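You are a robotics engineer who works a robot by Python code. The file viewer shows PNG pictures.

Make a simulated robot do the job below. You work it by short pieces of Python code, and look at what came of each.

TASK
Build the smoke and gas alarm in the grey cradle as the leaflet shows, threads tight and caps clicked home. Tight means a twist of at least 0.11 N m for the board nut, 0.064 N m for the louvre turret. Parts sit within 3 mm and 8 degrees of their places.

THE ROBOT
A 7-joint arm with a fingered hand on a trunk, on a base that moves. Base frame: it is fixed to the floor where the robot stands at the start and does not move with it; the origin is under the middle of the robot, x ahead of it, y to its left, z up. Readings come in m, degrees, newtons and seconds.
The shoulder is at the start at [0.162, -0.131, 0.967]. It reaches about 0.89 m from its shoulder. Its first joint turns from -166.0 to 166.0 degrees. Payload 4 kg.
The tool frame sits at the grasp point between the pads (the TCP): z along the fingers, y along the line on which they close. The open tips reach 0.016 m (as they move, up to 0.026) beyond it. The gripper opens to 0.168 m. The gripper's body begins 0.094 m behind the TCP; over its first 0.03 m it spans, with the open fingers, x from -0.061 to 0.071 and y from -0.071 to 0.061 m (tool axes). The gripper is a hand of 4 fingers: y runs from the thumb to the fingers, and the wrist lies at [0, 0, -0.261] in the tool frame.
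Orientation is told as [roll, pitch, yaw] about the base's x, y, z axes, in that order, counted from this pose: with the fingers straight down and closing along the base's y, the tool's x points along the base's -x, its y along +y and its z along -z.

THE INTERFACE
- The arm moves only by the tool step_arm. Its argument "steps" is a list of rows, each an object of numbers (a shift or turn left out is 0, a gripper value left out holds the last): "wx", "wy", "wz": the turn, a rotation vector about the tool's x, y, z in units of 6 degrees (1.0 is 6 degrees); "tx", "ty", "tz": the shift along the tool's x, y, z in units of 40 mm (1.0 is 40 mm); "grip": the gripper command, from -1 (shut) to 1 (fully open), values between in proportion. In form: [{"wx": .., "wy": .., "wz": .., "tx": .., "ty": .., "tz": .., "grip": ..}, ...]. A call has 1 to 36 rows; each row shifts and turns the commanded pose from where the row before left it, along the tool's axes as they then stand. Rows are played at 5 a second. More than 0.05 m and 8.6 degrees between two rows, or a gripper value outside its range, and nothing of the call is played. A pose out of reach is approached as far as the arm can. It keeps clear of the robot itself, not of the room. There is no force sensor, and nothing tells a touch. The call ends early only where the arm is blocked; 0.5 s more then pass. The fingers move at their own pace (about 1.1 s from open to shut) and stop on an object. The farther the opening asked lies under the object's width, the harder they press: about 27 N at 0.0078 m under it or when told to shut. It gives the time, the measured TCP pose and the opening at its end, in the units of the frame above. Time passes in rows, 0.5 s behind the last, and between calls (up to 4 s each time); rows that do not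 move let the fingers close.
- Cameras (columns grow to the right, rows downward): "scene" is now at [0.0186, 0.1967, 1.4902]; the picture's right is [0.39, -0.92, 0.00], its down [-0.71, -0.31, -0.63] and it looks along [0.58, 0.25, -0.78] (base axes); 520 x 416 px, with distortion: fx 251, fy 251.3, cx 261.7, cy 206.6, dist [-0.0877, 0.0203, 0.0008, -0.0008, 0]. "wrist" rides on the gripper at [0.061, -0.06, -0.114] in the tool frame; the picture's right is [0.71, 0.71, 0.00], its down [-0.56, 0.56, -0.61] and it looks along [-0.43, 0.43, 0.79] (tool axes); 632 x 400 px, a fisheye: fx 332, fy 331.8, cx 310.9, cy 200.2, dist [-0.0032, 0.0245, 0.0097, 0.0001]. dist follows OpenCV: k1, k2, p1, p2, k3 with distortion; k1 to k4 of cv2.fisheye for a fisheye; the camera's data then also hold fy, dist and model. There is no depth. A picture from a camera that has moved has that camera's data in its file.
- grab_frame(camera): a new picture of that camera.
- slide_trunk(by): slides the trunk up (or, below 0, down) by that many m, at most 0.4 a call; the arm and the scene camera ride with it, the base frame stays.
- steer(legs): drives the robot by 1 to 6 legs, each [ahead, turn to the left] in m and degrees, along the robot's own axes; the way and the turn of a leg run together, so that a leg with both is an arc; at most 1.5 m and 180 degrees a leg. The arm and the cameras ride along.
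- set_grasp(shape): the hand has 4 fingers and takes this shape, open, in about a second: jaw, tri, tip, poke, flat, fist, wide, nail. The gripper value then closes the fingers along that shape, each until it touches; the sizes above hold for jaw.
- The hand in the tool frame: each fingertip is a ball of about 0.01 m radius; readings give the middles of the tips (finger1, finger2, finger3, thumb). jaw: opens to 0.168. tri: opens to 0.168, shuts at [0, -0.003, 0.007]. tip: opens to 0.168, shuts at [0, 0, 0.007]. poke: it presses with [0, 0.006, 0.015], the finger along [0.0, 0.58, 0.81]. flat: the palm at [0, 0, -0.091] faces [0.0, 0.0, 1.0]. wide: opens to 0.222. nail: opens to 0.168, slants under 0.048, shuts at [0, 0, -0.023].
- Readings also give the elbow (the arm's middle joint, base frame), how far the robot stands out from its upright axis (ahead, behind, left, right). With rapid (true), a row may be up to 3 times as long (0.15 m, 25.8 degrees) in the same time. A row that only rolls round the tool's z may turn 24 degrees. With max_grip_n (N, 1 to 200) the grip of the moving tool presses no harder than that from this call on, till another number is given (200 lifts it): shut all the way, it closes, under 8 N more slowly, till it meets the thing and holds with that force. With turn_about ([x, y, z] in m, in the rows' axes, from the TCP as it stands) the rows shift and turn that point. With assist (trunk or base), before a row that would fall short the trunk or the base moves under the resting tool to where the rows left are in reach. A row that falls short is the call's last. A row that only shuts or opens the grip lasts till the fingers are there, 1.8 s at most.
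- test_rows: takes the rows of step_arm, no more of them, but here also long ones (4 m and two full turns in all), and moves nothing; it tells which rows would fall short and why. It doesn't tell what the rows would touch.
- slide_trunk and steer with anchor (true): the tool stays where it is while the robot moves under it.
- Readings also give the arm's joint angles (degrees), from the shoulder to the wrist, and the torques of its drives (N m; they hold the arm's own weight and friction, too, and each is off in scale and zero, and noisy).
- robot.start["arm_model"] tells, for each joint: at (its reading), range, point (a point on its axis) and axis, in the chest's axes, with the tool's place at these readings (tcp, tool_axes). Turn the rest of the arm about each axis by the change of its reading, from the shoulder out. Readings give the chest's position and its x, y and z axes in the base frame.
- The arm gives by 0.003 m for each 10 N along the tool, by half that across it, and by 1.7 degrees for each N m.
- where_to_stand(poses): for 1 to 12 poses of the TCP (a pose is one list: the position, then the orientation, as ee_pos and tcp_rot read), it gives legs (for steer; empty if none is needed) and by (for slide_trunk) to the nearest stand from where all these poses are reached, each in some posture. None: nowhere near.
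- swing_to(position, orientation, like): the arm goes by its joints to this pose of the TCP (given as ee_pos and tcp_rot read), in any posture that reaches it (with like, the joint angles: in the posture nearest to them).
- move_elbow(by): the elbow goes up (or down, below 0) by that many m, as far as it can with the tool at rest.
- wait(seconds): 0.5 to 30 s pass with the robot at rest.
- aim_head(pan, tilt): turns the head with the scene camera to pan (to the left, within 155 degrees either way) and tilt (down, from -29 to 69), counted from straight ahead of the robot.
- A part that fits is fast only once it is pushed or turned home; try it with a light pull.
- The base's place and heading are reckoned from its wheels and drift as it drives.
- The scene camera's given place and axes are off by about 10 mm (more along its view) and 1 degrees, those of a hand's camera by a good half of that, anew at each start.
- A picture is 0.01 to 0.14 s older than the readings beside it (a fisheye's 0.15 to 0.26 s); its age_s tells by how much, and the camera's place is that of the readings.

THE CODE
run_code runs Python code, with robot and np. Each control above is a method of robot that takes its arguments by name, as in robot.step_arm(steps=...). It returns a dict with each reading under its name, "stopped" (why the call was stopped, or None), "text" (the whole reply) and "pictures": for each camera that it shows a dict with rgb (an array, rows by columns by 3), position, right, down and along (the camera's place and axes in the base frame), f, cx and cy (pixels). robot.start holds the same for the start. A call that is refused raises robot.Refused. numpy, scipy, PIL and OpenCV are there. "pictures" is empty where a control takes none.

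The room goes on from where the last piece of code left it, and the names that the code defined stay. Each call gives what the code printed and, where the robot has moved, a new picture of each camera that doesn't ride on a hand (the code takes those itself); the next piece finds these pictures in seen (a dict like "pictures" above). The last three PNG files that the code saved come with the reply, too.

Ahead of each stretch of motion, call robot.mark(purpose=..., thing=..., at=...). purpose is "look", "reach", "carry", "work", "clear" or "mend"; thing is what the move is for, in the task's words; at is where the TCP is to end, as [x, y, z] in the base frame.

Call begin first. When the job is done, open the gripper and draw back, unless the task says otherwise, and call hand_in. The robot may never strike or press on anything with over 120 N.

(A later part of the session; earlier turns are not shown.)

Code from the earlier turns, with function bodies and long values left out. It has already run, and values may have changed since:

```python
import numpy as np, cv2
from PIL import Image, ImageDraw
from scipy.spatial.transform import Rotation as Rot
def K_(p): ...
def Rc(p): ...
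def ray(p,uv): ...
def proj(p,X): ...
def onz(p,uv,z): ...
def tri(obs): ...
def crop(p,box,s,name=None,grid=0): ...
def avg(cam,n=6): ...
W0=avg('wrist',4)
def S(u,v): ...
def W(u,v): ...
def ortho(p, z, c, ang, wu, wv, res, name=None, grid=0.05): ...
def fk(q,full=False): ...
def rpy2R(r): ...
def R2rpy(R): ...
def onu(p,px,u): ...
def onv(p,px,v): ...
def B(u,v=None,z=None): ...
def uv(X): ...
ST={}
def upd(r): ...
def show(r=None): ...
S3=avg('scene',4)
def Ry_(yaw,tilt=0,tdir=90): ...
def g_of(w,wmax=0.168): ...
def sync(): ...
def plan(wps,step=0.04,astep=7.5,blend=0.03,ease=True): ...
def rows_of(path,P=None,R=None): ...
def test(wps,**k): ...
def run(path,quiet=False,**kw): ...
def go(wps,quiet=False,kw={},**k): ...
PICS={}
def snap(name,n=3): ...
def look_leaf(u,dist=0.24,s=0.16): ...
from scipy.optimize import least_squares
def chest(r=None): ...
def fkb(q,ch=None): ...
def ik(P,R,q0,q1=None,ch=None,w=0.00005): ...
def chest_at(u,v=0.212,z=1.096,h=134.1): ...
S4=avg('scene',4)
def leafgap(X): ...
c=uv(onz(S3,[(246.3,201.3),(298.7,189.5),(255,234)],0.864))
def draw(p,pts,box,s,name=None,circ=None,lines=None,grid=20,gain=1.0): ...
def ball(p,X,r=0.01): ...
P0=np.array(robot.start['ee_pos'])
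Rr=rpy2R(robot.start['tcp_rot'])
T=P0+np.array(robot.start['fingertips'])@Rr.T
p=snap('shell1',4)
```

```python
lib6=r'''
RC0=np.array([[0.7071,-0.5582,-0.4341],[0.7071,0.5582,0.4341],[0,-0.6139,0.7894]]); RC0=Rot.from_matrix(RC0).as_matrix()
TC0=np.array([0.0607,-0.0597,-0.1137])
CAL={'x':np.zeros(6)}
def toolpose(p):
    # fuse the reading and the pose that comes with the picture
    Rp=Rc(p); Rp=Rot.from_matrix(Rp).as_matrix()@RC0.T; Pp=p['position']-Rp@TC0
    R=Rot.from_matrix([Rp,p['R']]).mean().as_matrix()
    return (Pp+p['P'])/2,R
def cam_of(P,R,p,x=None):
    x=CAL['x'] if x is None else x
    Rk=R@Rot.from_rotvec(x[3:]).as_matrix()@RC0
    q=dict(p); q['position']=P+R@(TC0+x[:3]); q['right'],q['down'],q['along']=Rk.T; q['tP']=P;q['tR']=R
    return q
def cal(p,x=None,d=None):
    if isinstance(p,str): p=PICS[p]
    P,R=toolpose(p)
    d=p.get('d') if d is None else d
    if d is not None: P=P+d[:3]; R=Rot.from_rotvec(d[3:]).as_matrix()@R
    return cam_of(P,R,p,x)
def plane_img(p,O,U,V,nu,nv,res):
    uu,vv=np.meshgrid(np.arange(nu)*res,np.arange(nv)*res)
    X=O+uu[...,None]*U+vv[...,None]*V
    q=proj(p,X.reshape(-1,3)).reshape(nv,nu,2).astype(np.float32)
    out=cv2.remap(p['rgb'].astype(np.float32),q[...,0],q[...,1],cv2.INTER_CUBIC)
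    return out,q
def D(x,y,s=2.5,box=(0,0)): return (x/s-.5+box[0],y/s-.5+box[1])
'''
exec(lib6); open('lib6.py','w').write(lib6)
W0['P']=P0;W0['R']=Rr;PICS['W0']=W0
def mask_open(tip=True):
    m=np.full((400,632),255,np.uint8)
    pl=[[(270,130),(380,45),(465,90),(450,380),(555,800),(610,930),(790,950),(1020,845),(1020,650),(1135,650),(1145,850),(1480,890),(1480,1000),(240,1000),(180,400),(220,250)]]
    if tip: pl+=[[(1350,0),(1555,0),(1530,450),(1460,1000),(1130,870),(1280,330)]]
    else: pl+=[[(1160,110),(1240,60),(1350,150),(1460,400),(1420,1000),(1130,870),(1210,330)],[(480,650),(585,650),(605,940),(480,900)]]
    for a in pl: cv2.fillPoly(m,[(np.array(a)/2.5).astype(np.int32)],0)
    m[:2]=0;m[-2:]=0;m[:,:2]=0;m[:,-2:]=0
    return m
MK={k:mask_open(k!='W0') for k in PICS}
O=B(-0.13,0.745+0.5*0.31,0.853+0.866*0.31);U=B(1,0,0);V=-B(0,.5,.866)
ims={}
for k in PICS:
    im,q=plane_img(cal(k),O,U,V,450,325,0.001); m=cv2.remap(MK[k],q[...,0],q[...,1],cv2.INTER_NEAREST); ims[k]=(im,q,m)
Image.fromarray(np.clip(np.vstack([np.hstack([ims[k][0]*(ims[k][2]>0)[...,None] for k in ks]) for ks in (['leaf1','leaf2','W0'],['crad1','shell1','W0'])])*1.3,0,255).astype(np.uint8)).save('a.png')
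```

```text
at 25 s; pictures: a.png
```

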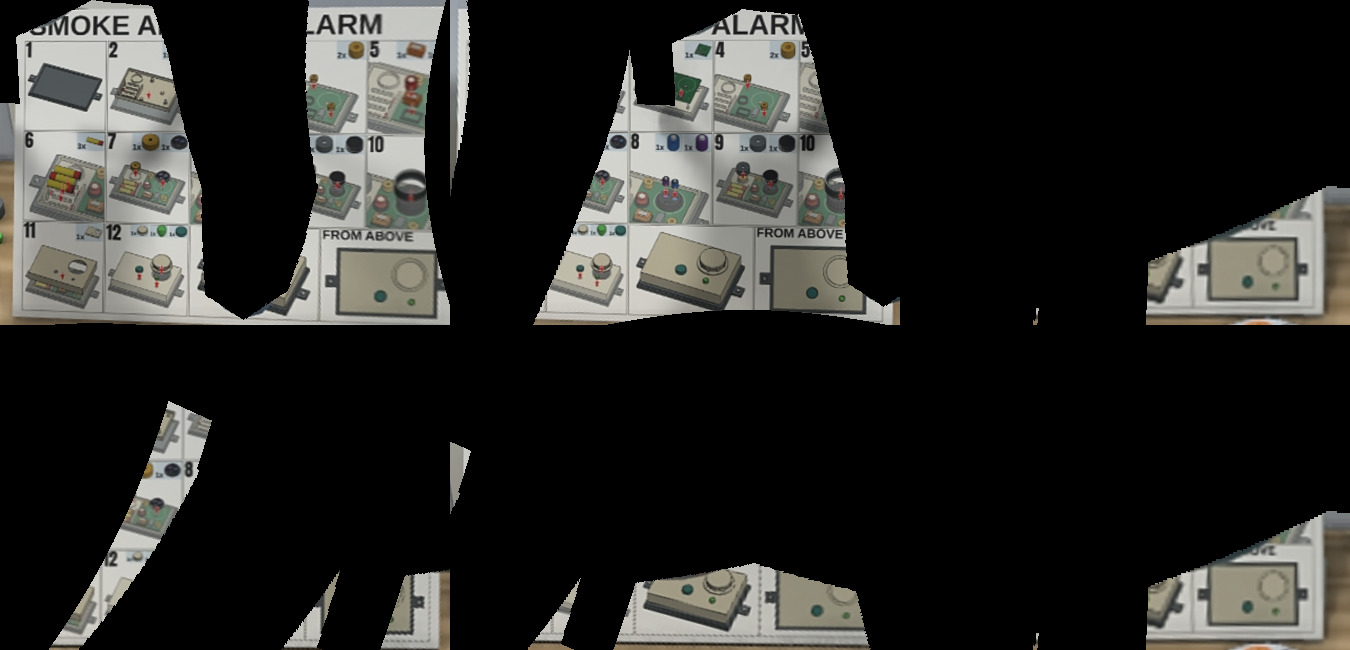

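```python
def match_plane(ims,pairs,hw=11,srch=22,thr=0.85):
    out=[]
    for a,b in pairs:
        A=cv2.GaussianBlur(ims[a][0],(0,0),1.0);Bm=cv2.GaussianBlur(ims[b][0],(0,0),1.0)
        ma=cv2.erode(ims[a][2],np.ones((2*hw+3,)*2,np.uint8),borderValue=0);mb=cv2.erode(ims[b][2],np.ones((2*hw-3,)*2,np.uint8),borderValue=0)
        f=cv2.goodFeaturesToTrack(A.mean(2),150,0.03,12,mask=ma,blockSize=9)
        n=0
        for x,y in ([] if f is None else f[:,0].astype(int)):
            x0=max(0,x-hw-srch);y0=max(0,y-hw-srch)
            Sx=Bm[y0:y+hw+srch+1,x0:x+hw+srch+1];T=A[y-hw:y+hw+1,x-hw:x+hw+1]
            c=cv2.matchTemplate(Sx,T,cv2.TM_CCOEFF_NORMED);j,i=np.unravel_index(c.argmax(),c.shape)
            if c[j,i]<thr or i in(0,c.shape[1]-1) or j in(0,c.shape[0]-1): continue
            xb=x0+i+hw;yb=y0+j+hw
            if not mb[yb,xb]: continue
            dx=.5*(c[j,i-1]-c[j,i+1])/(c[j,i-1]-2*c[j,i]+c[j,i+1]);dy=.5*(c[j-1,i]-c[j+1,i])/(c[j-1,i]-2*c[j,i]+c[j+1,i])
            qb=[cv2.getRectSubPix(np.ascontiguousarray(ims[b][1][...,k]),(1,1),(float(xb+dx),float(yb+dy)))[0,0] for k in (0,1)]
            out.append({a:tuple(ims[a][1][y,x]),b:tuple(qb)});n+=1
        print(a,b,n)
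    return out
TR=match_plane(ims,[('leaf1','leaf2'),('leaf2','shell1'),('leaf1','shell1'),('leaf1','crad1'),('leaf2','crad1'),('leaf1','W0'),('leaf2','W0'),('shell1','W0')])
hand=[dict(crad1=D(790,170),W0=D(952,508)),dict(crad1=D(621,266),W0=D(838,509),shell1=D(140,492)),dict(crad1=D(706,382),W0=D(836,577)),dict(crad1=D(867,301),W0=D(942,577)),
dict(crad1=D(595,284),W0=D(820,510),shell1=D(128,505)),dict(crad1=D(752,495),W0=D(816,639)),dict(crad1=D(571,583),W0=D(668,638)),dict(W0=D(654,511),shell1=D(62,580)),
dict(crad1=D(830,405),W0=D(887,613)),dict(crad1=D(956,256),W0=D(993,570)),dict(crad1=D(1117,122),shell1=D(442,361),W0=D(1099,548)),dict(crad1=D(1279,373),shell1=D(729,576)),
dict(crad1=D(1299,181),shell1=D(689,378),W0=D(1167,601)),dict(crad1=D(1194,484),shell1=D(692,668)),dict(crad1=D(977,661),W0=D(881,767)),dict(crad1=D(894,658),W0=D(829,746)),dict(crad1=D(848,900),W0=D(691,880)),
dict(crad1=D(918,729),W0=D(797,787)),dict(crad1=D(720,706),W0=D(694,733)),dict(crad1=D(790,678),W0=D(749,733)),dict(crad1=D(185,537),W0=None)]
hand=[{k:v for k,v in h.items() if v} for h in hand]; hand=[h for h in hand if len(h)>1]
def BA(tracks,views,free=(),extra=None,x0=None,sig=0.6,verbose=True):
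    # free: views with an unknown planar offset (other stand)
    x0=CAL['x'] if x0 is None else x0
    def cams(z): return {k:cal(PICS[k],z[:6],z[6+6*i:12+6*i]) for i,k in enumerate(views)}
    idx={k:[i for i,t in enumerate(tracks) if k in t] for k in views}; obs={k:np.array([tracks[i][k] for i in idx[k]],float) for k in views}
    def pts(C):
        A=np.zeros((len(tracks),3,3));b=np.zeros((len(tracks),3))
        for k in views:
            if not idx[k]: continue
            d=ray(C[k],obs[k]).reshape(-1,3);M=np.eye(3)-d[:,:,None]*d[:,None,:];A[idx[k]]+=M;b[idx[k]]+=M@C[k]['position']
        return np.linalg.solve(A+1e-12*np.eye(3),b[...,None])[...,0]
    def f(z):
        C=cams(z);X=pts(C);r=[((proj(C[k],X[idx[k]]).reshape(-1,2)-obs[k])/sig).ravel() for k in views if idx[k]]
        r=np.concatenate(r); r=np.sign(r)*np.sqrt(2*np.log1p(r*r/2)*1.0)
        pr=[z[:3]/0.005,z[3:6]/0.012]
        for i,k in enumerate(views):
            s=np.array([.0004,.0004,.0004,.0015,.0015,.0015])
            if k in free: s=np.array([.02,.02,.0005,.0015,.0015,.03])
            pr.append(z[6+6*i:12+6*i]/s)
        if extra: pr.append(extra(z[:6],C,X))
        return np.concatenate([r]+pr)
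    z=np.r_[x0,np.zeros(6*len(views))]
    s=least_squares(f,z,x_scale=0.001,diff_step=None);C=cams(s.x);X=pts(C)
    cov=np.linalg.inv(s.jac.T@s.jac)
    if verbose:
        print('cal mm',s.x[:3]*1000,'deg',np.degrees(s.x[3:6]),'sd',np.sqrt(np.diag(cov))[:3]*1000,np.degrees(np.sqrt(np.diag(cov))[3:6]))
        for i,k in enumerate(views):
            if idx[k]: e=np.linalg.norm(proj(C[k],X[idx[k]]).reshape(-1,2)-obs[k],axis=1);print(k,len(e),'med px',round(np.median(e),2),'max',round(e.max(),1),np.round(s.x[6+6*i:9+6*i]*1000,1),np.round(np.degrees(s.x[9+6*i:12+6*i]),2))
    return s.x,C,X
z,C,X=BA(hand+TR,list(PICS),free=['W0'])
print(uv(X[:len(hand)]))
CAL['x']=z[:6]
T=P0+np.array(robot.start['fingertips'])@Rr.T
c=cal('W0');draw(c,T,(0,0,632,400),2.5,'a.png',lines=[ball(c,t) for t in T],gain=1.5)
```

```text
leaf1 leaf2 56
leaf2 shell1 10
leaf1 shell1 7
leaf1 crad1 3
leaf2 crad1 1
leaf1 W0 0
leaf2 W0 5
shell1 W0 12
cal mm [-1.3394 -3.4549  2.4076] deg [-0.8819  0.4002 -0.2433] sd [2.7398 2.1782 4.1335] [0.1441 0.1672 0.1385]
leaf1 66 med px 0.08 max 0.3 [0.2 0.5 0.4] [-0.04 -0.11  0.19]
leaf2 72 med px 0.09 max 0.5 [-0.2 -0.4 -0.5] [ 0.01  0.06 -0.12]
crad1 23 med px 0.11 max 1.9 [0.3 0.3 0.4] [ 0.08 -0.06 -0.02]
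shell1 36 med px 0.1 max 2.3 [-0.3 -0.4 -0.1] [-0.03 -0.   -0.06]
W0 35 med px 0.07 max 1.0 [ -4.3 -13.6  -0.3] [-0.05  0.06 -0.91]
[[0.2193 0.4565 0.8492]
 [0.2818 0.4563 0.8477]
 [0.2816 0.5062 0.8491]
 [0.2196 0.5062 0.8517]
 [0.2919 0.4561 0.8492]
 [0.2922 0.5535 0.8538]
 [0.3842 0.5569 0.8483]
 [0.3821 0.4566 0.847 ]
 [0.2495 0.5358 0.8505]
 [0.1869 0.5093 0.8441]
 [0.1237 0.4895 0.851 ]
 [0.0934 0.6024 0.859 ]
 [0.0647 0.5357 0.8516]
 [0.137  0.6428 0.8517]
 [0.2473 0.6523 0.8843]
 [0.2818 0.6515 0.866 ]
 [0.3922 0.8224 0.886 ]
 [0.3028 0.7317 0.8479]
 [0.3768 0.66   0.8471]
 [0.3374 0.66   0.8469]]
at 25 s; pictures: a.png
```

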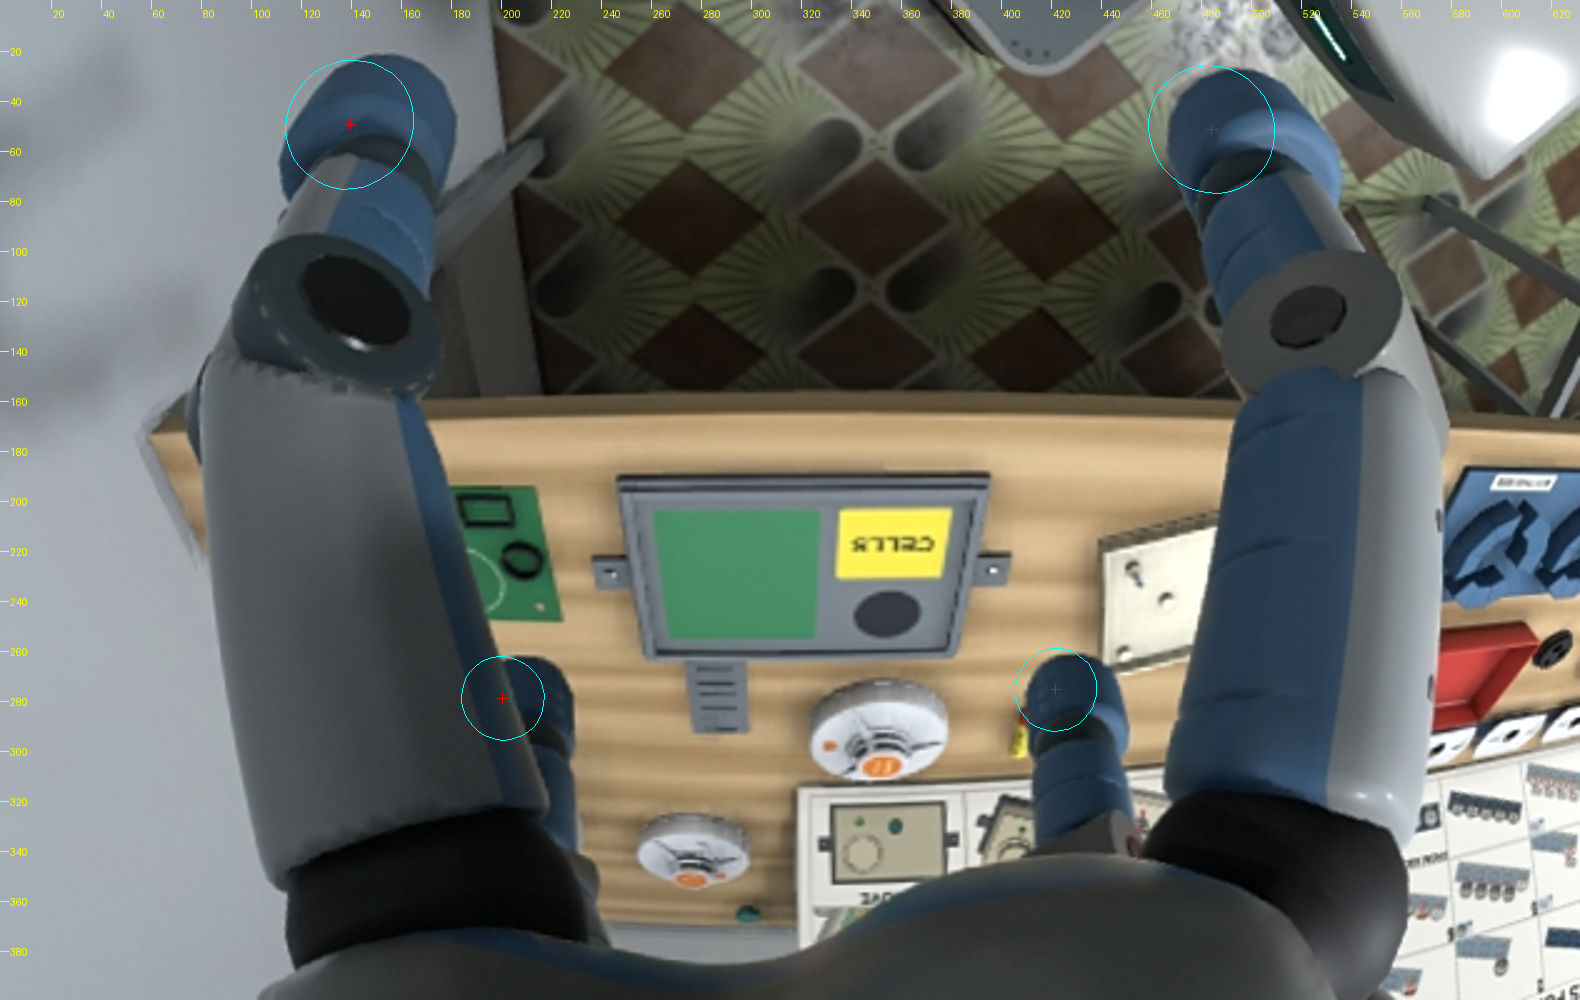

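```python
tipsT=np.array([[0.0932,0,0.0072],[0,0.0932,0.0072],[-0.0932,0,0.0072],[0,-0.0932,0.0072]])
MIR=np.array([[0,-1,0],[-1,0,0],[0,0,1.]])
base={k:W0[k] for k in ['f','fy','cx','cy','dist','model']}
def camT(x=None): return cam_of(np.zeros(3),np.eye(3),base,x)
def rdist(c,px,X):
    d=ray(c,px);w=X-c['position'];return np.linalg.norm(w-d*(w@d))
def extra(x,C,X):
    c=camT(x);r=[]
    for a,b,i,j in [((457,125),(1167,140),3,0),((279,160),(1341,172),3,0),((574,715),(1027,715),2,1),((390,53),(1228,69),3,0),((535,657),(1075,654),2,1)]:
        r.append((rdist(c,D(*a),tipsT[i])-rdist(c,D(*b),tipsT[j]))/0.0007)
    for a,i in [((390,53),3),((1228,69),0),((535,657),2),((1075,654),1)]:
        r.append((rdist(c,D(*a),tipsT[i])-0.0103)/0.0015)
    return np.array(r)
z,C,X=BA(hand+TR,list(PICS),free=['W0'],extra=extra)
print(extra(z[:6],C,X)); print(uv(X[:len(hand)]))
CAL['x']=z[:6]
for i,k in enumerate(PICS): PICS[k]['d']=z[6+6*i:12+6*i]
c=cal('W0');T=c['tP']+tipsT@c['tR'].T;draw(c,T,(80,0,560,320),3,'a.png',lines=[ball(c,t) for t in T],gain=1.5)
crop(PICS['shell1']['rgb']*1.3,(160,0,490,240),4.7,'b.png',grid=20)
crop(PICS['crad1']['rgb']*1.8,(160,20,420,290),5,'c.png',grid=20)
```

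```text
cal mm [-4.6033 -7.9165  1.0534] deg [-0.8759  0.345  -0.2364] sd [0.6674 0.6001 1.2881] [0.1338 0.1583 0.0942]
leaf1 66 med px 0.09 max 0.6 [-0.1  0.6  0.3] [-0.04 -0.09  0.2 ]
leaf2 72 med px 0.1 max 0.5 [-0.3 -0.5 -0.5] [ 0.01  0.08 -0.12]
crad1 23 med px 0.23 max 2.0 [0.7 0.2 0.5] [ 0.09 -0.07 -0.11]
shell1 36 med px 0.12 max 2.1 [-0.3 -0.3 -0. ] [-0.   -0.02 -0.05]
W0 35 med px 0.09 max 1.0 [ -7.5 -14.7  -0.3] [-0.06  0.06 -1.12]
[-0.0309 -1.2079 -0.696   0.4785  1.5881  0.359   0.1357 -0.2562 -0.9973]
[[0.2242 0.4533 0.8503]
 [0.2867 0.4529 0.8489]
 [0.2866 0.503  0.8501]
 [0.2246 0.5032 0.8527]
 [0.2968 0.4527 0.8504]
 [0.2975 0.5506 0.8547]
 [0.3897 0.5538 0.8492]
 [0.3872 0.4532 0.8481]
 [0.2546 0.5329 0.8514]
 [0.1918 0.5063 0.8452]
 [0.1285 0.4865 0.8521]
 [0.0982 0.5997 0.8598]
 [0.0695 0.5329 0.8525]
 [0.1419 0.6402 0.8526]
 [0.2527 0.6504 0.8848]
 [0.2874 0.6493 0.8666]
 [0.3989 0.8216 0.8864]
 [0.3087 0.7303 0.8481]
 [0.3827 0.6576 0.8477]
 [0.3432 0.6577 0.8474]]
at 25 s; pictures: a.png, b.png, c.png
```

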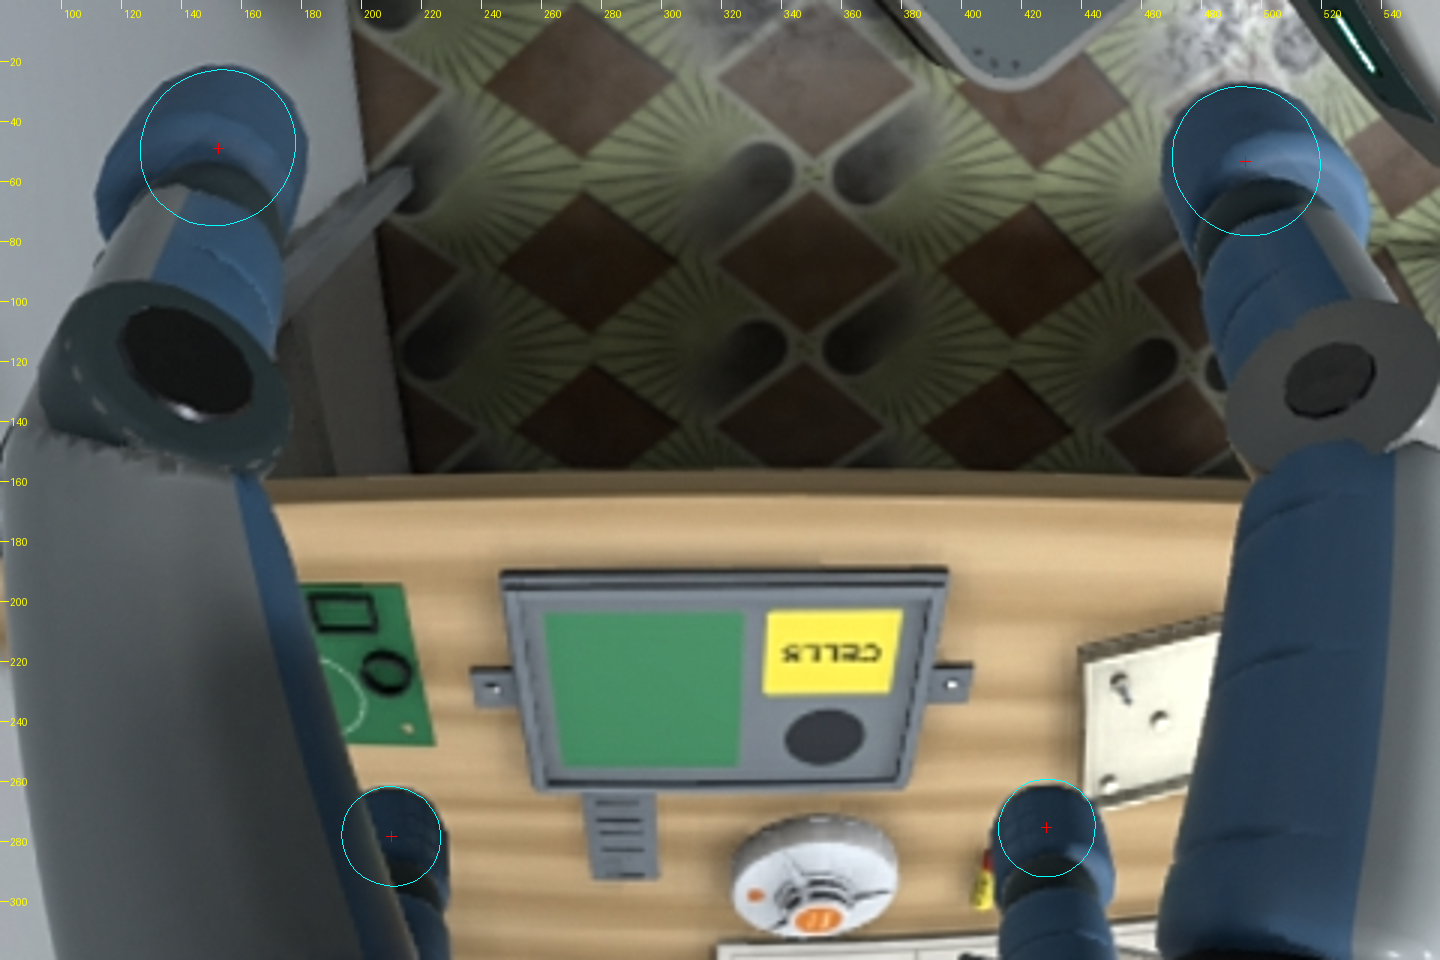

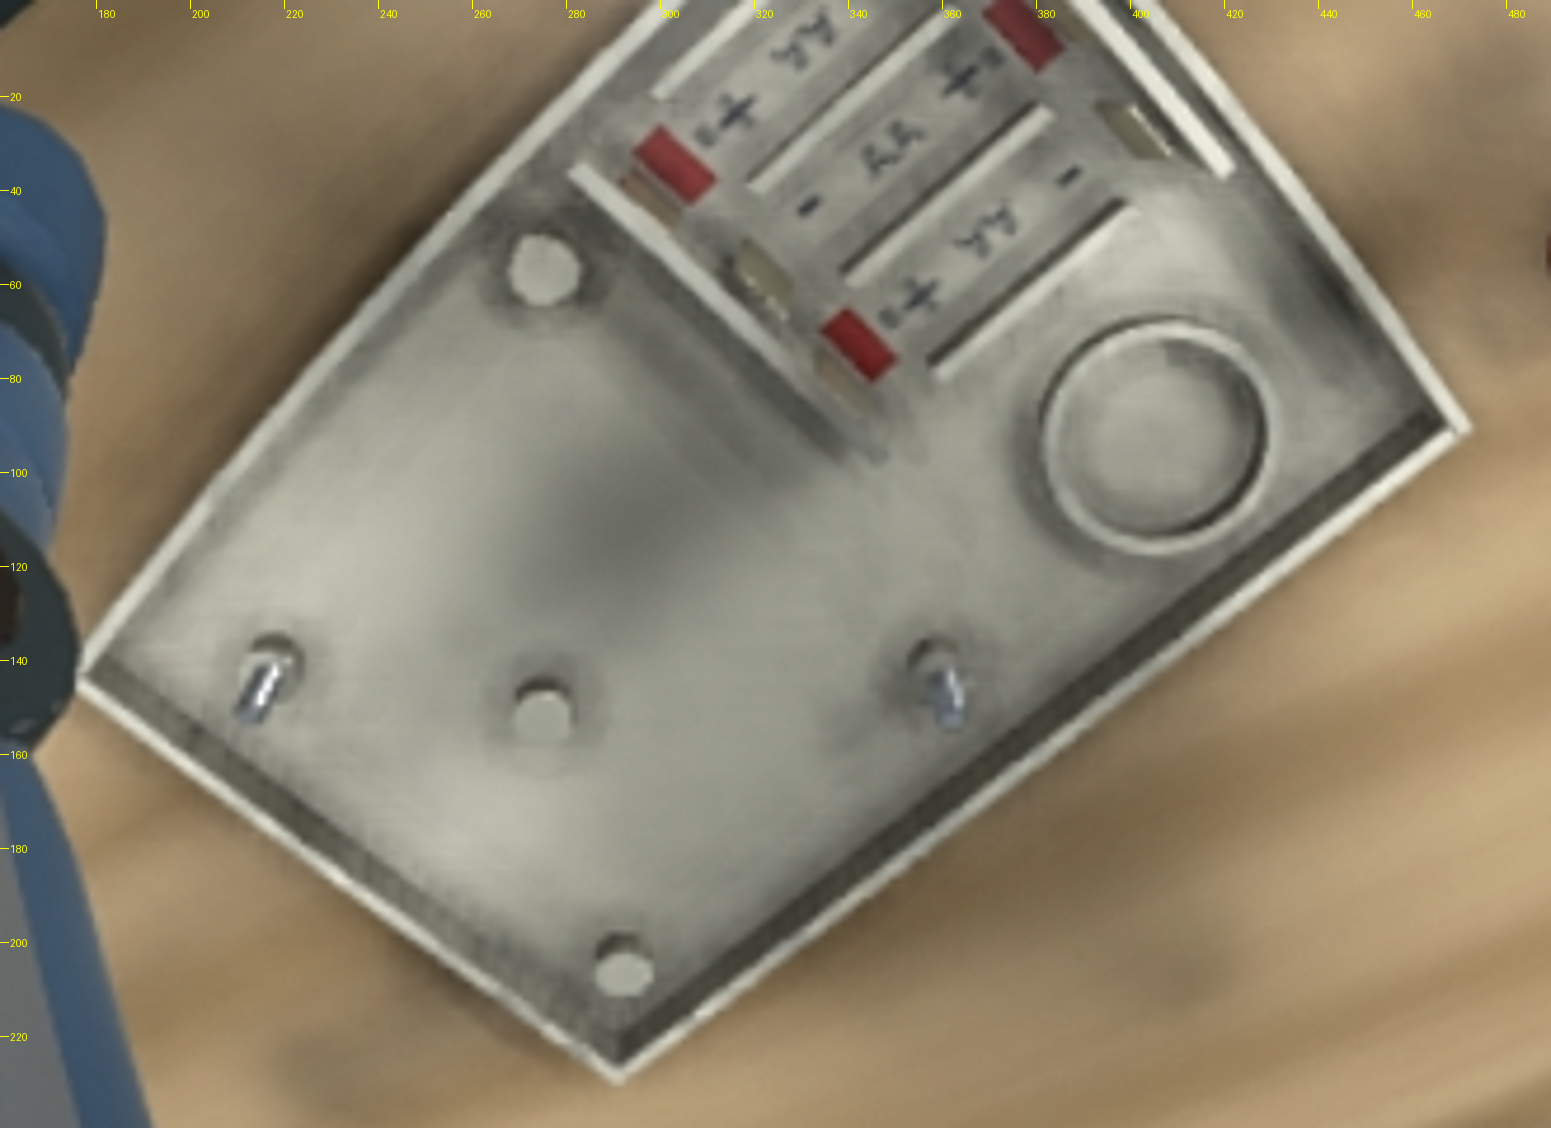

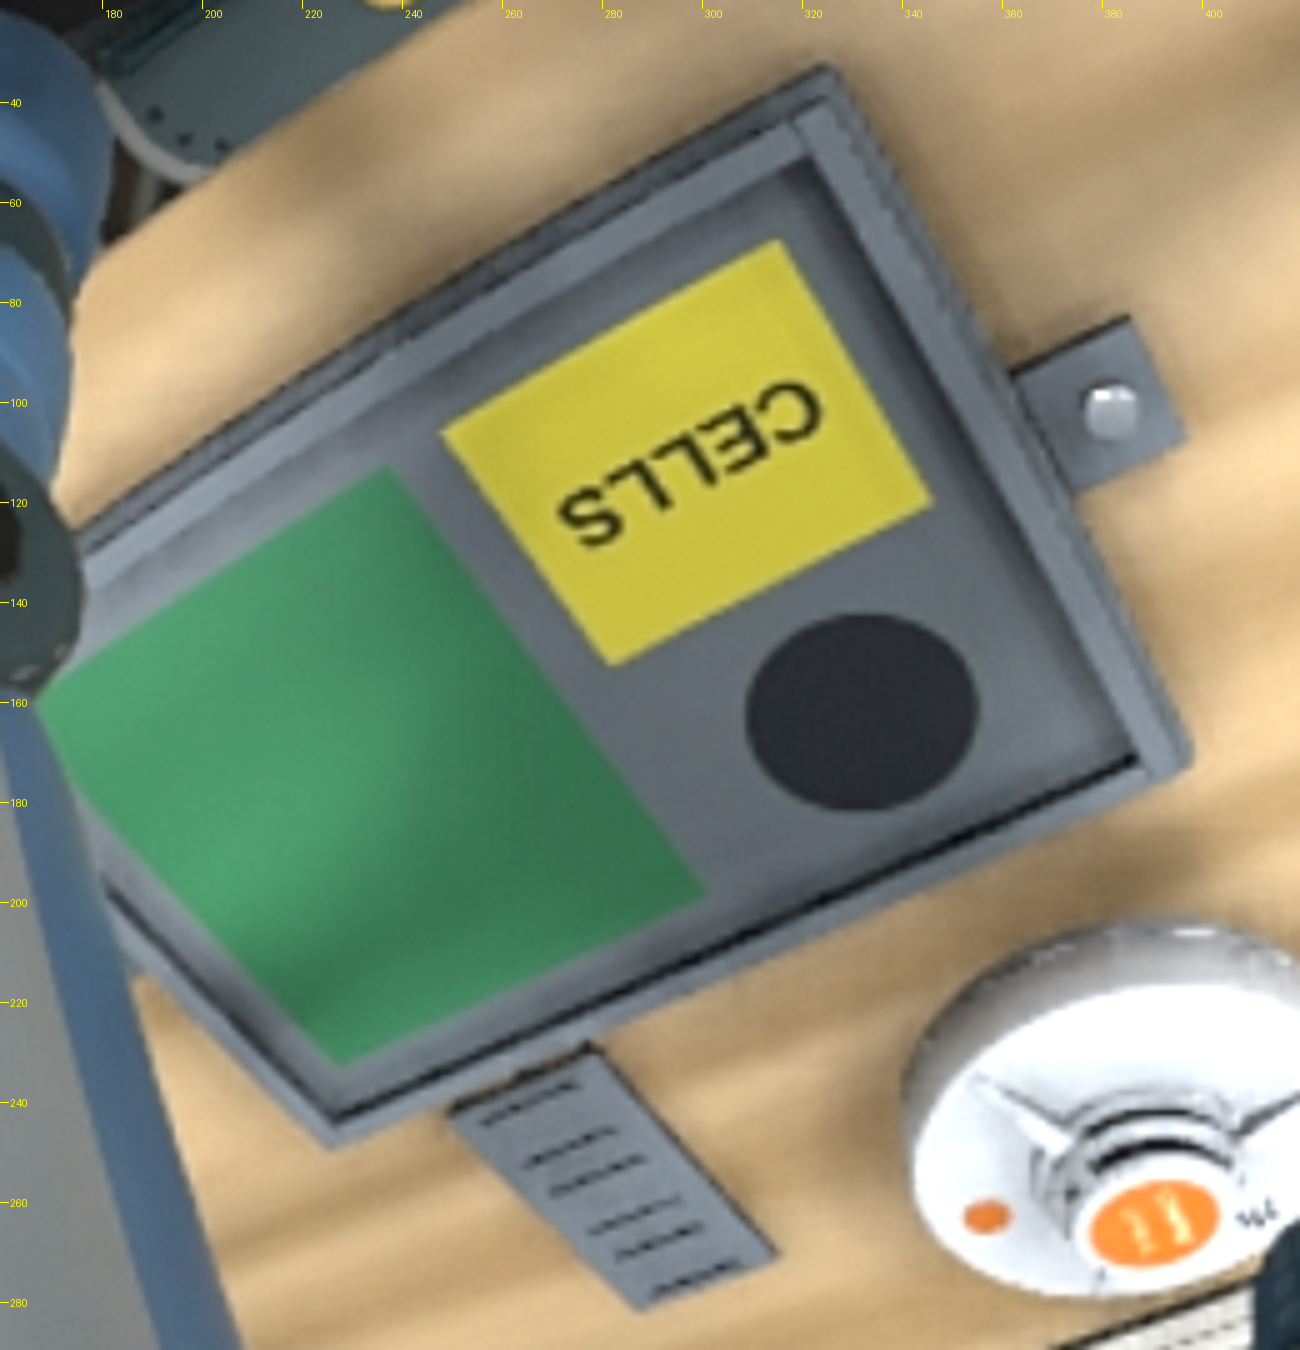

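```python
lib7=r'''
from scipy.ndimage import map_coordinates, gaussian_filter1d
def seg(a,b,n=20,m=0.06):
    s=np.linspace(m,1-m,n)[:,None];return np.array(a,float)*(1-s)+np.array(b,float)*s
def circ(c,r,a0=0,a1=360,n=40):
    t=np.radians(np.linspace(a0,a1,n,endpoint=(a1-a0)<360));return np.array(c,float)+r*np.c_[np.cos(t),np.sin(t),0*t]
def place(L,u,v,a,z=0):
    return np.array(L,float)@Rot.from_euler('z',a,degrees=True).as_matrix().T+[u,v,z]
def findedge(p,L,rng,wts=None,pol=0,minc=3):
    q=proj(p,B(L)).reshape(-1,2);t=np.gradient(q,axis=0);t/=np.linalg.norm(t,axis=1)[:,None];n=np.c_[t[:,1],-t[:,0]]
    s=np.arange(-rng-1.5,rng+1.51,0.25);prof=0
    for o in (-1,0,1):
        xy=q[:,None,:]+s[None,:,None]*n[:,None,:]+o*t[:,None,:]
        prof=prof+np.stack([map_coordinates(p['rgb'][...,c].astype(float),[xy[...,1],xy[...,0]],order=1,mode='nearest') for c in range(3)],-1)/3
    g=gaussian_filter1d(prof,2.4,axis=1,order=1)*4
    if wts is None and pol==0: G=np.linalg.norm(g,axis=2)/1.732
    else:
        G=g@(np.ones(3)/3 if wts is None else np.array(wts,float)); G=np.abs(G) if pol==0 else G*pol
    Gm=G.copy();Gm[:,:6]=-1e9;Gm[:,-6:]=-1e9
    i=Gm.argmax(1);k=np.arange(len(q));a,b,c=G[k,i-1],G[k,i],G[k,i+1]
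    ok=(b>=a)&(b>=c)&(b>minc)&(q[:,0]>3)&(q[:,0]<p['rgb'].shape[1]-4)&(q[:,1]>3)&(q[:,1]<p['rgb'].shape[0]-4)
    off=s[i]+0.25*0.5*(a-c)/np.minimum(a-2*b+c,-1e-9)*ok
    if p.get('mask') is not None: ok&=p['mask'][np.clip(q[:,1].astype(int),0,399),np.clip(q[:,0].astype(int),0,631)]>0
    return q+off[:,None]*n,n,ok
def efit(model,x0,sig,rngs=(6,3,2),verbose=True):
    """model(x)-> list of (cam, pts in bench frame, dict(opts)); sig: prior sd of x (0=fixed)"""
    x0=np.array(x0,float);sig=np.array(sig,float);fr=sig>0;x=x0.copy()
    for rng in rngs:
        E=[findedge(p,L,rng,**o) for p,L,o in model(x)]
        def res(y):
            xx=x0.copy();xx[fr]=x0[fr]+y*sig[fr]
            return np.concatenate([(((proj(p,B(L)).reshape(-1,2)-m)*n).sum(1))[ok] for (p,L,o),(m,n,ok) in zip(model(xx),E)])
        def f(y):
            r=res(y)/0.5; return np.r_[np.sign(r)*np.sqrt(np.log1p(r*r)),y]
        s=least_squares(f,(x-x0)[fr]/sig[fr]+1e-3,diff_step=None);x=x0.copy();x[fr]=x0[fr]+s.x*sig[fr]
    r=res(s.x)
    if verbose: print('fit',np.round(x,4),'n',len(r),'med',round(float(np.median(abs(r))),2),'inl',round(float((abs(r)<1).mean()),2))
    return x
def over(p,Ls,box,s,name=None,gain=1.4,pts=[]):
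    im=crop(np.clip(p['rgb']*gain,0,255),box,s,grid=20);d=ImageDraw.Draw(im)
    for L in Ls:
        for q in proj(p,B(L)).reshape(-1,2):
            x,y=(q[0]-box[0]+.5)*s,(q[1]-box[1]+.5)*s;d.ellipse([x-1,y-1,x+1,y+1],fill=(255,0,255))
    for X in pts:
        q=proj(p,B(X));x,y=(q[0]-box[0]+.5)*s,(q[1]-box[1]+.5)*s;d.line([x-6,y,x+6,y],fill=(255,0,0));d.line([x,y-6,x,y+6],fill=(255,0,0))
    if name: im.save(name)
    return im
def rect(x0,x1,y0,y1,z,n=20):
    c=[(x0,y0,z),(x1,y0,z),(x1,y1,z),(x0,y1,z)];return [seg(c[i],c[(i+1)%4],n) for i in range(4)]
def top(p,z,c,w,h,res=0.0002,name=None,gain=1.4,ang=0,tick=0.01,Ls=[]):
    """bench-frame top view, ticks in mm (absolute if ang==0, else local)"""
    q=dict(p);q['rgb']=np.clip(p['rgb']*gain,0,255)
    im=ortho(q,z,B(c[0],c[1],0),-45+ang,w,h,res);d=ImageDraw.Draw(im);o=(c[0],c[1]) if ang==0 else (0,0)
    for k in range(int(np.ceil((o[0]-w/2)/tick)),int((o[0]+w/2)//tick)+1):
        X=(k*tick-o[0])/res+im.width/2;d.line([X,0,X,8],fill=(255,255,0));d.text((X-8,9),'%d'%round(k*tick*1000),fill=(255,255,0))
    for k in range(int(np.ceil((o[1]-h/2)/tick)),int((o[1]+h/2)//tick)+1):
        Y=-(k*tick-o[1])/res+im.height/2;d.line([0,Y,8,Y],fill=(255,255,0));d.text((10,Y-5),'%d'%round(k*tick*1000),fill=(255,255,0))
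    for L in Ls:
        for X in np.array(L).reshape(-1,3):
            Y=uv(onz(p,proj(p,B(X)),z))-[c[0],c[1],0];Y=place(Y,0,0,-ang);x,y=Y[0]/res+im.width/2,-Y[1]/res+im.height/2;d.ellipse([x-1,y-1,x+1,y+1],fill=(255,0,255))
    if name: im.save(name)
    return im
'''
exec(lib7); open('lib7.py','w').write(lib7)
for k in PICS: PICS[k]['mask']=MK[k]
cs,cc,cw=cal('shell1'),cal('crad1'),cal('W0')
print(uv(onz(cs,[D(76,682,4.7,(160,0)),D(617,1086,4.7,(160,0)),D(1473,427,4.7,(160,0))],0.858)))
def mshell(x):
    u,v,a,z,hx,hy=x;E=[place(L,u,v,a,z) for L in rect(-hx,hx,-hy,hy,0,30)]
    o=dict(wts=[-0.5,0,1.0],pol=0)
    return [(cs,L,o) for L in E]+[(cc,E[1],o),(cc,E[2],o)]
xs=efit(mshell,[0.0265,0.521,14,0.858,0.0875,0.059],[.01,.01,3,.005,.005,.005])
def mcr(x):
    u,v,a,z,y0,y1,y2,y3,g0,g1,g2,g3=x
    return [(c,place(L,u,v,a,z),dict(wts=w)) for c in (cc,cw,cs) for Ls,w in ((rect(y0,y1,y2,y3,0),[.5,.5,-1]),(rect(g0,g1,g2,g3,0),[-.7,1,-.3])) for L in Ls]
xc=efit(mcr,[0.306,0.503,0,0.850,-0.082,-0.0195,-0.05,0,-0.009,0.082,-0.05,0.05],[0,0,2,.005]+[.005]*8)
top(cc,xc[3],(0.306,0.503),0.26,0.18,0.0002,'a.png',gain=2)
top(cs,xs[3],xs[:2],0.2,0.14,0.00015,'b.png',ang=xs[2],Ls=[L for c,L,o in mshell(xs)])
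```

```text
[[ 0.1267  0.4866  0.858 ]
 [ 0.1     0.6021  0.858 ]
 [-0.0767  0.5576  0.858 ]]
fit [ 0.0266  0.5196 14.1763  0.8583  0.0906  0.0592] n 130 med 0.11 inl 0.99
fit [ 0.306   0.503  -0.9821  0.8504 -0.0809 -0.0191 -0.0511  0.0001 -0.0085
  0.0823 -0.0505  0.0517] n 383 med 0.22 inl 0.99
at 25 s; pictures: a.png, b.png
```

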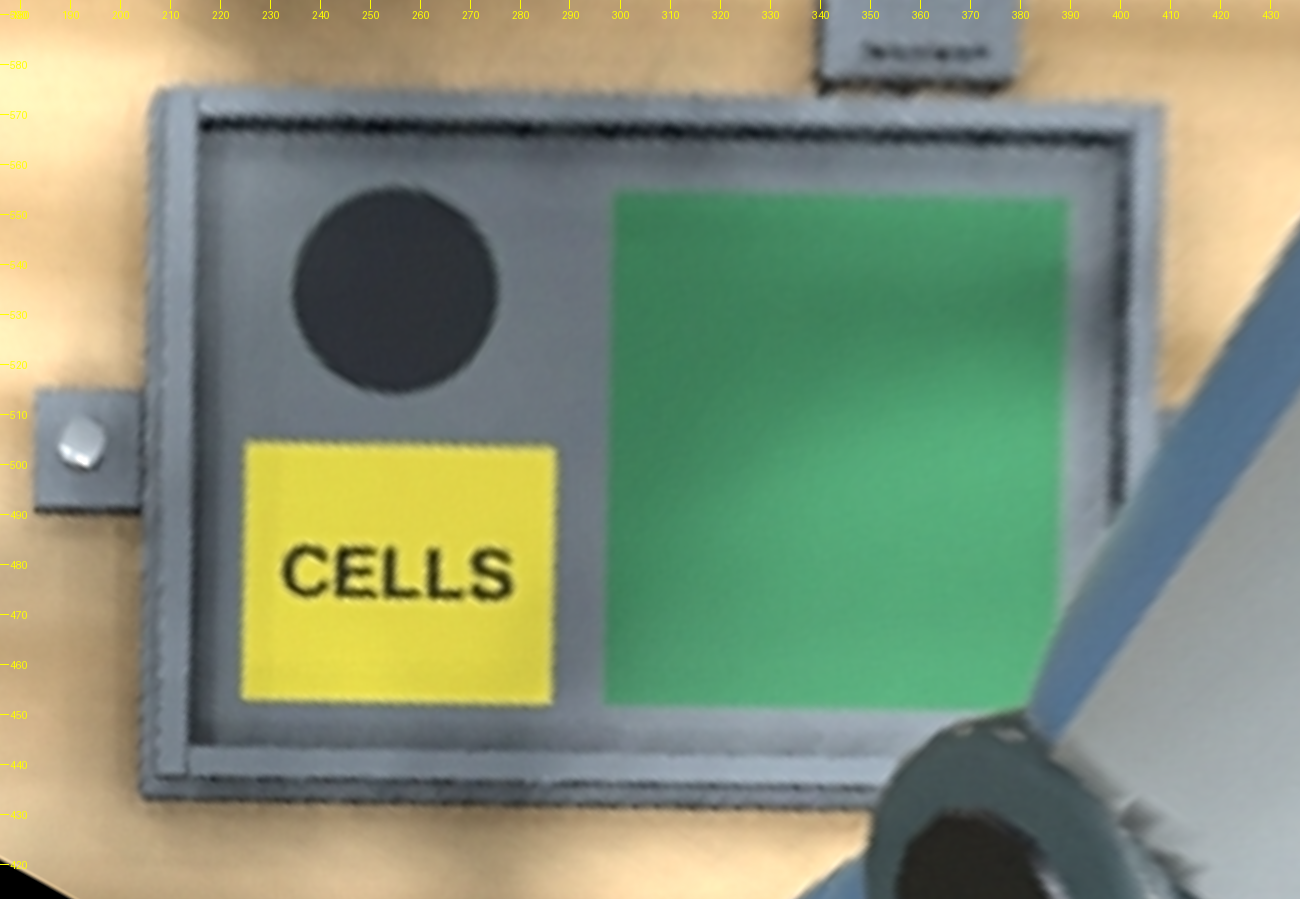

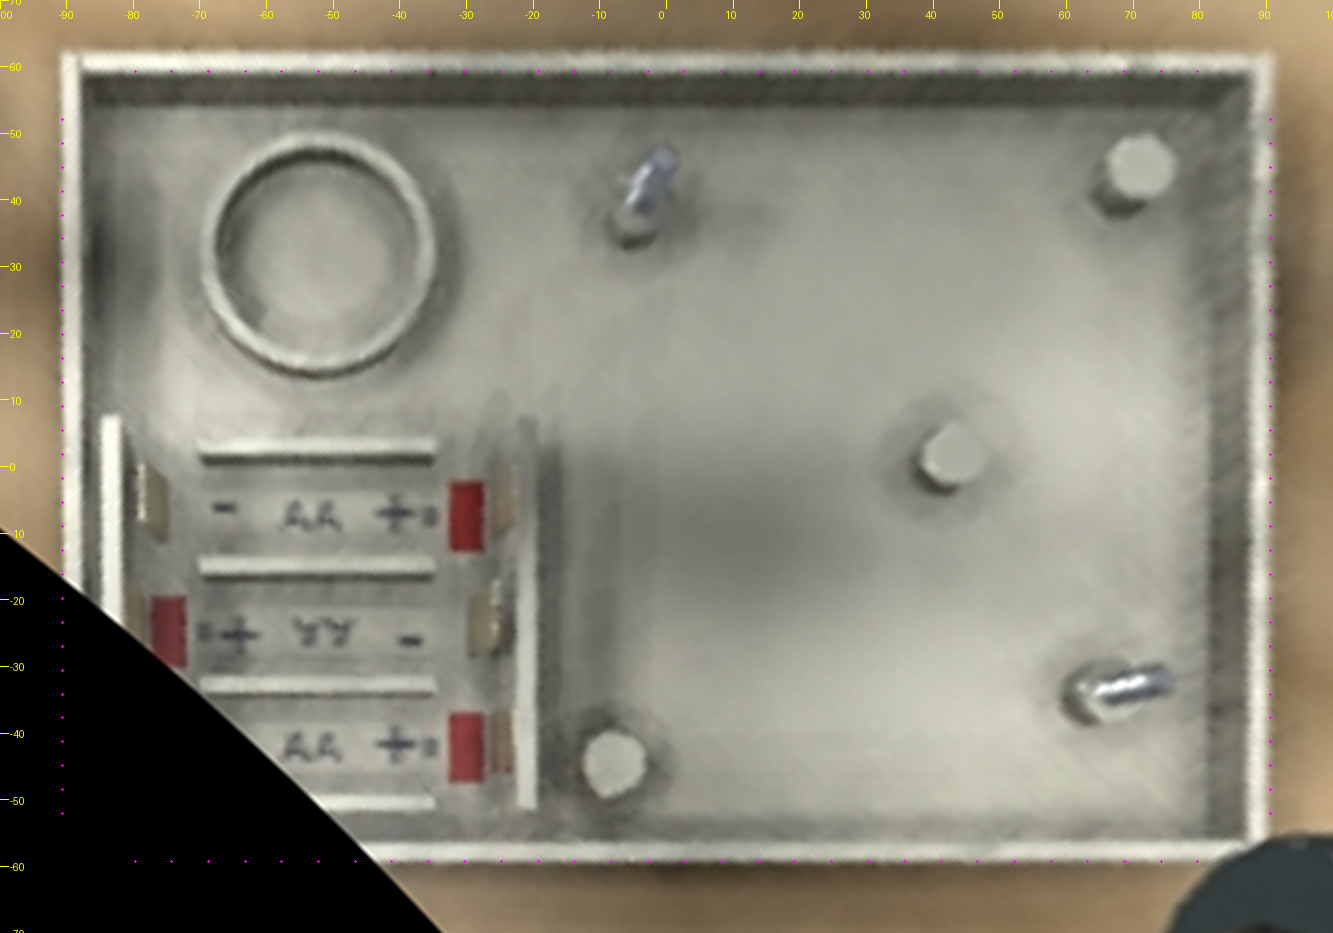

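```python
def mshell(x,cams=None):
    u,v,a,z,hx,hy=x;E=[place(L,u,v,a,z) for L in rect(-hx,hx,-hy,hy,0,30)]
    o=dict(wts=[-0.8,0,1.0],pol=0)
    return [(c,L,o) for c,ii in cams for L in [E[i] for i in ii]]
xs=efit(lambda x:mshell(x,[(cs,(0,1,2,3)),(cc,(1,2))]),[0.0263,0.5209,14.18,0.8583,0.0906,0.0607],[.01,.01,3,.005,.005,.005],rngs=(1.5,1.5))
def ztip(w): r=w/2+0.01; return 0.0158-(0.107-np.sqrt(0.107**2-(r-0.052)**2))
def corr():
    # commanded minus measured, to be added to a wanted pose
    return ST['cP']-ST['P']
G=place([-0.003,0,0],xs[0],xs[1],xs[2],0.0)
robot.mark(purpose='reach',thing='base shell',at=list(B(G[0],G[1],0.871)))
go(dict(P=B(G[0],G[1],0.884)+corr()*[1,1,0],R=Ry_(-45+xs[2]-0.2),g=g_of(0.138),step=0.025))
print(ST['r']['fingertips'],ztip(ST['r']['grip_width']))
p=snap('shell2',3); c2=cal(p)
over(c2,[L for c,L,o in mshell(xs,[(c2,(0,1,2,3))])],(0,0,632,400),2.5,'a.png')
```

```text
fit [ 0.0263  0.521  14.1833  0.8583  0.0906  0.0607] n 131 med 0.12 inl 1.0
t 26.7 uvz [0.024  0.5197 0.8851] rot [0.0, -0.1, -30.8] w 0.1368 tip stop None
  q [10.2, 68.5, 10.6, 131.0, 0.1, 38.4, -3.6] tq [-0.18, 0.34, -9.87, -3.77, -0.05, 0.12, -0.08] chestz 1.0971 base [0.299  0.2005] 134.1
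  err uvz mm [-0.8  0.8  1.1] deg [ 0.02 -0.1   0.22]
[[0.1235, 0.0002, -0.0126], [-0.0006, 0.0737, 0.0076], [-0.1223, -0.0004, -0.0121], [0.0003, -0.0745, 0.008]] 0.012492044053533831
at 27 s; pictures: scene, a.png
```

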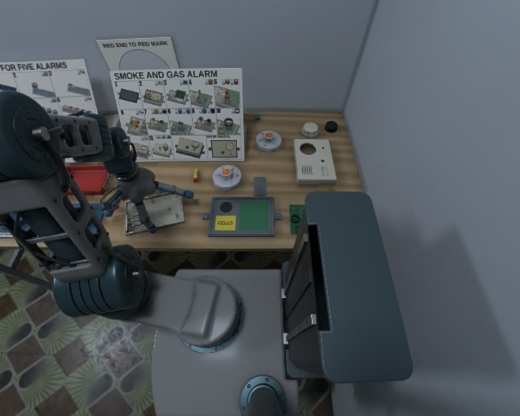

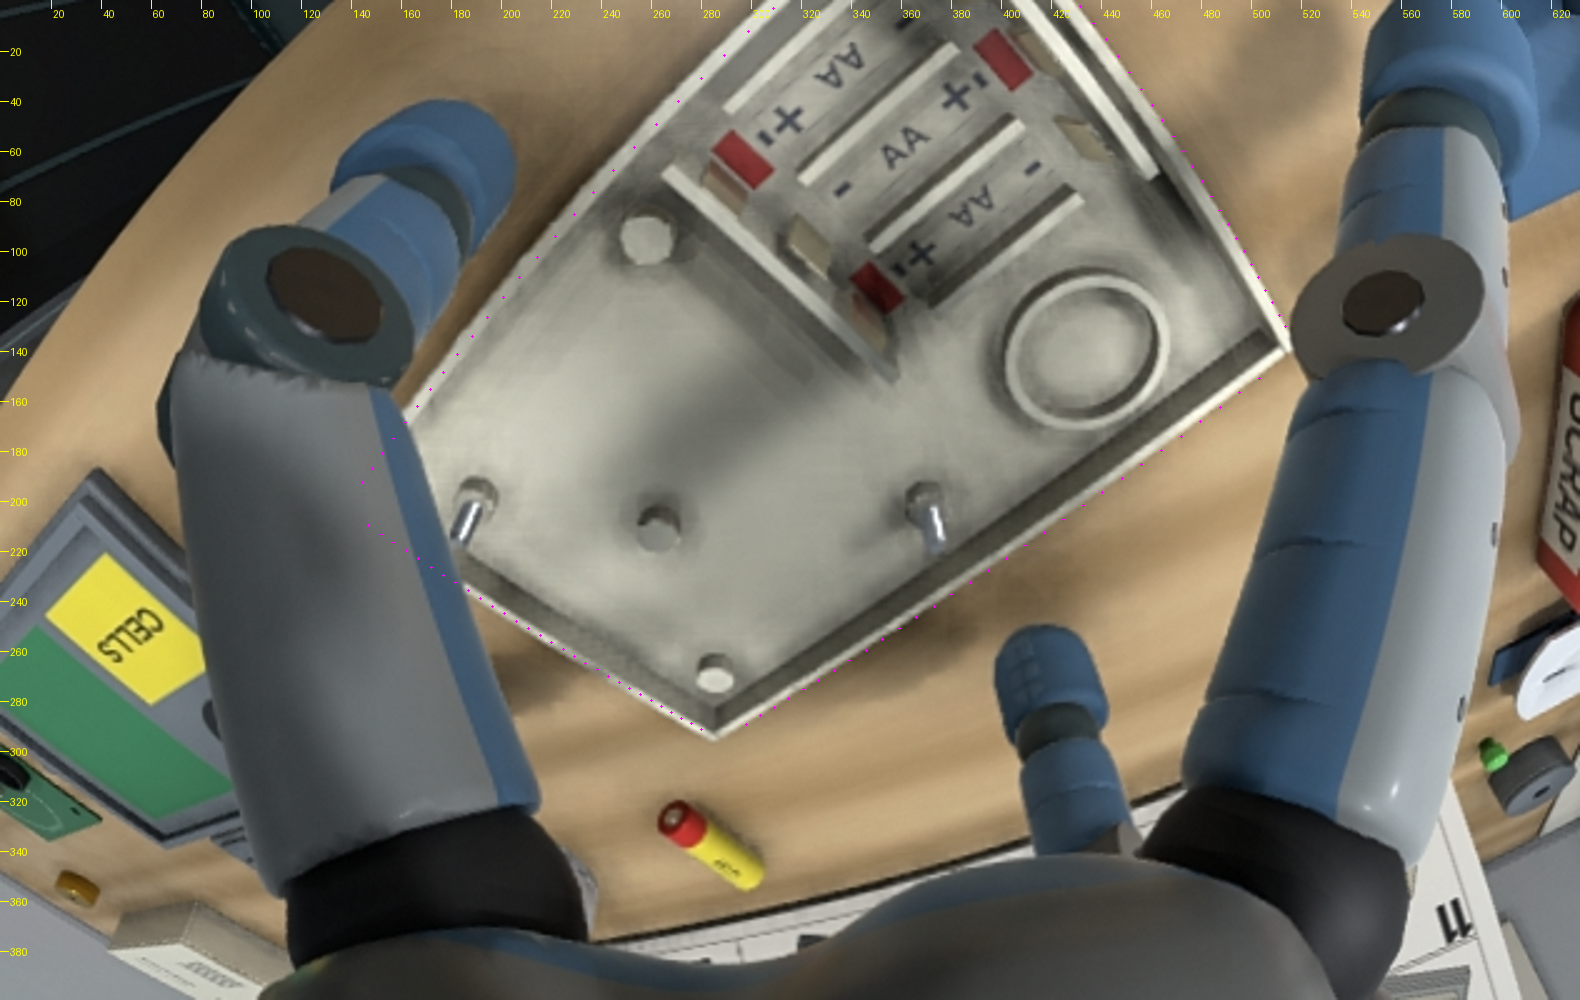

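```python
PICS['shell2']['mask']=MK['shell1']; c2=cal('shell2')
xs=efit(lambda x:mshell(x,[(cs,(0,1,2,3)),(cc,(1,2)),(c2,(0,1,2,3))]),xs,[.01,.01,3,.005,.005,.005],rngs=(2,1.5))
for c in (cs,c2): efit(lambda x:mshell(x,[(c,(0,1,2,3))]),xs,[.01,.01,3,.005,0,0],rngs=(2,1.5))
def loc(X,x=xs): return place(uv(X)-[x[0],x[1],0],0,0,-x[2])
a=crop(c2['rgb']*1.3,(170,180,400,285),6,grid=10); b=crop(cc['rgb']*1.2,(460,35,540,140),6,grid=10); 
im=Image.new('RGB',(1400,1270)); im.paste(a,(0,0)); im.paste(b,(0,635)); im.paste(crop(cs['rgb']*1.3,(200,130,300,215),7,grid=10),(500,635)); im.save('a.png')
```

```text
fit [ 0.0264  0.5209 14.2759  0.8581  0.0905  0.0605] n 190 med 0.28 inl 0.96
fit [ 0.0263  0.5209 14.1105  0.8586  0.0905  0.0605] n 99 med 0.15 inl 1.0
fit [ 0.0273  0.5193 14.3071  0.8596  0.0905  0.0605] n 84 med 0.11 inl 1.0
at 27 s; pictures: a.png
```

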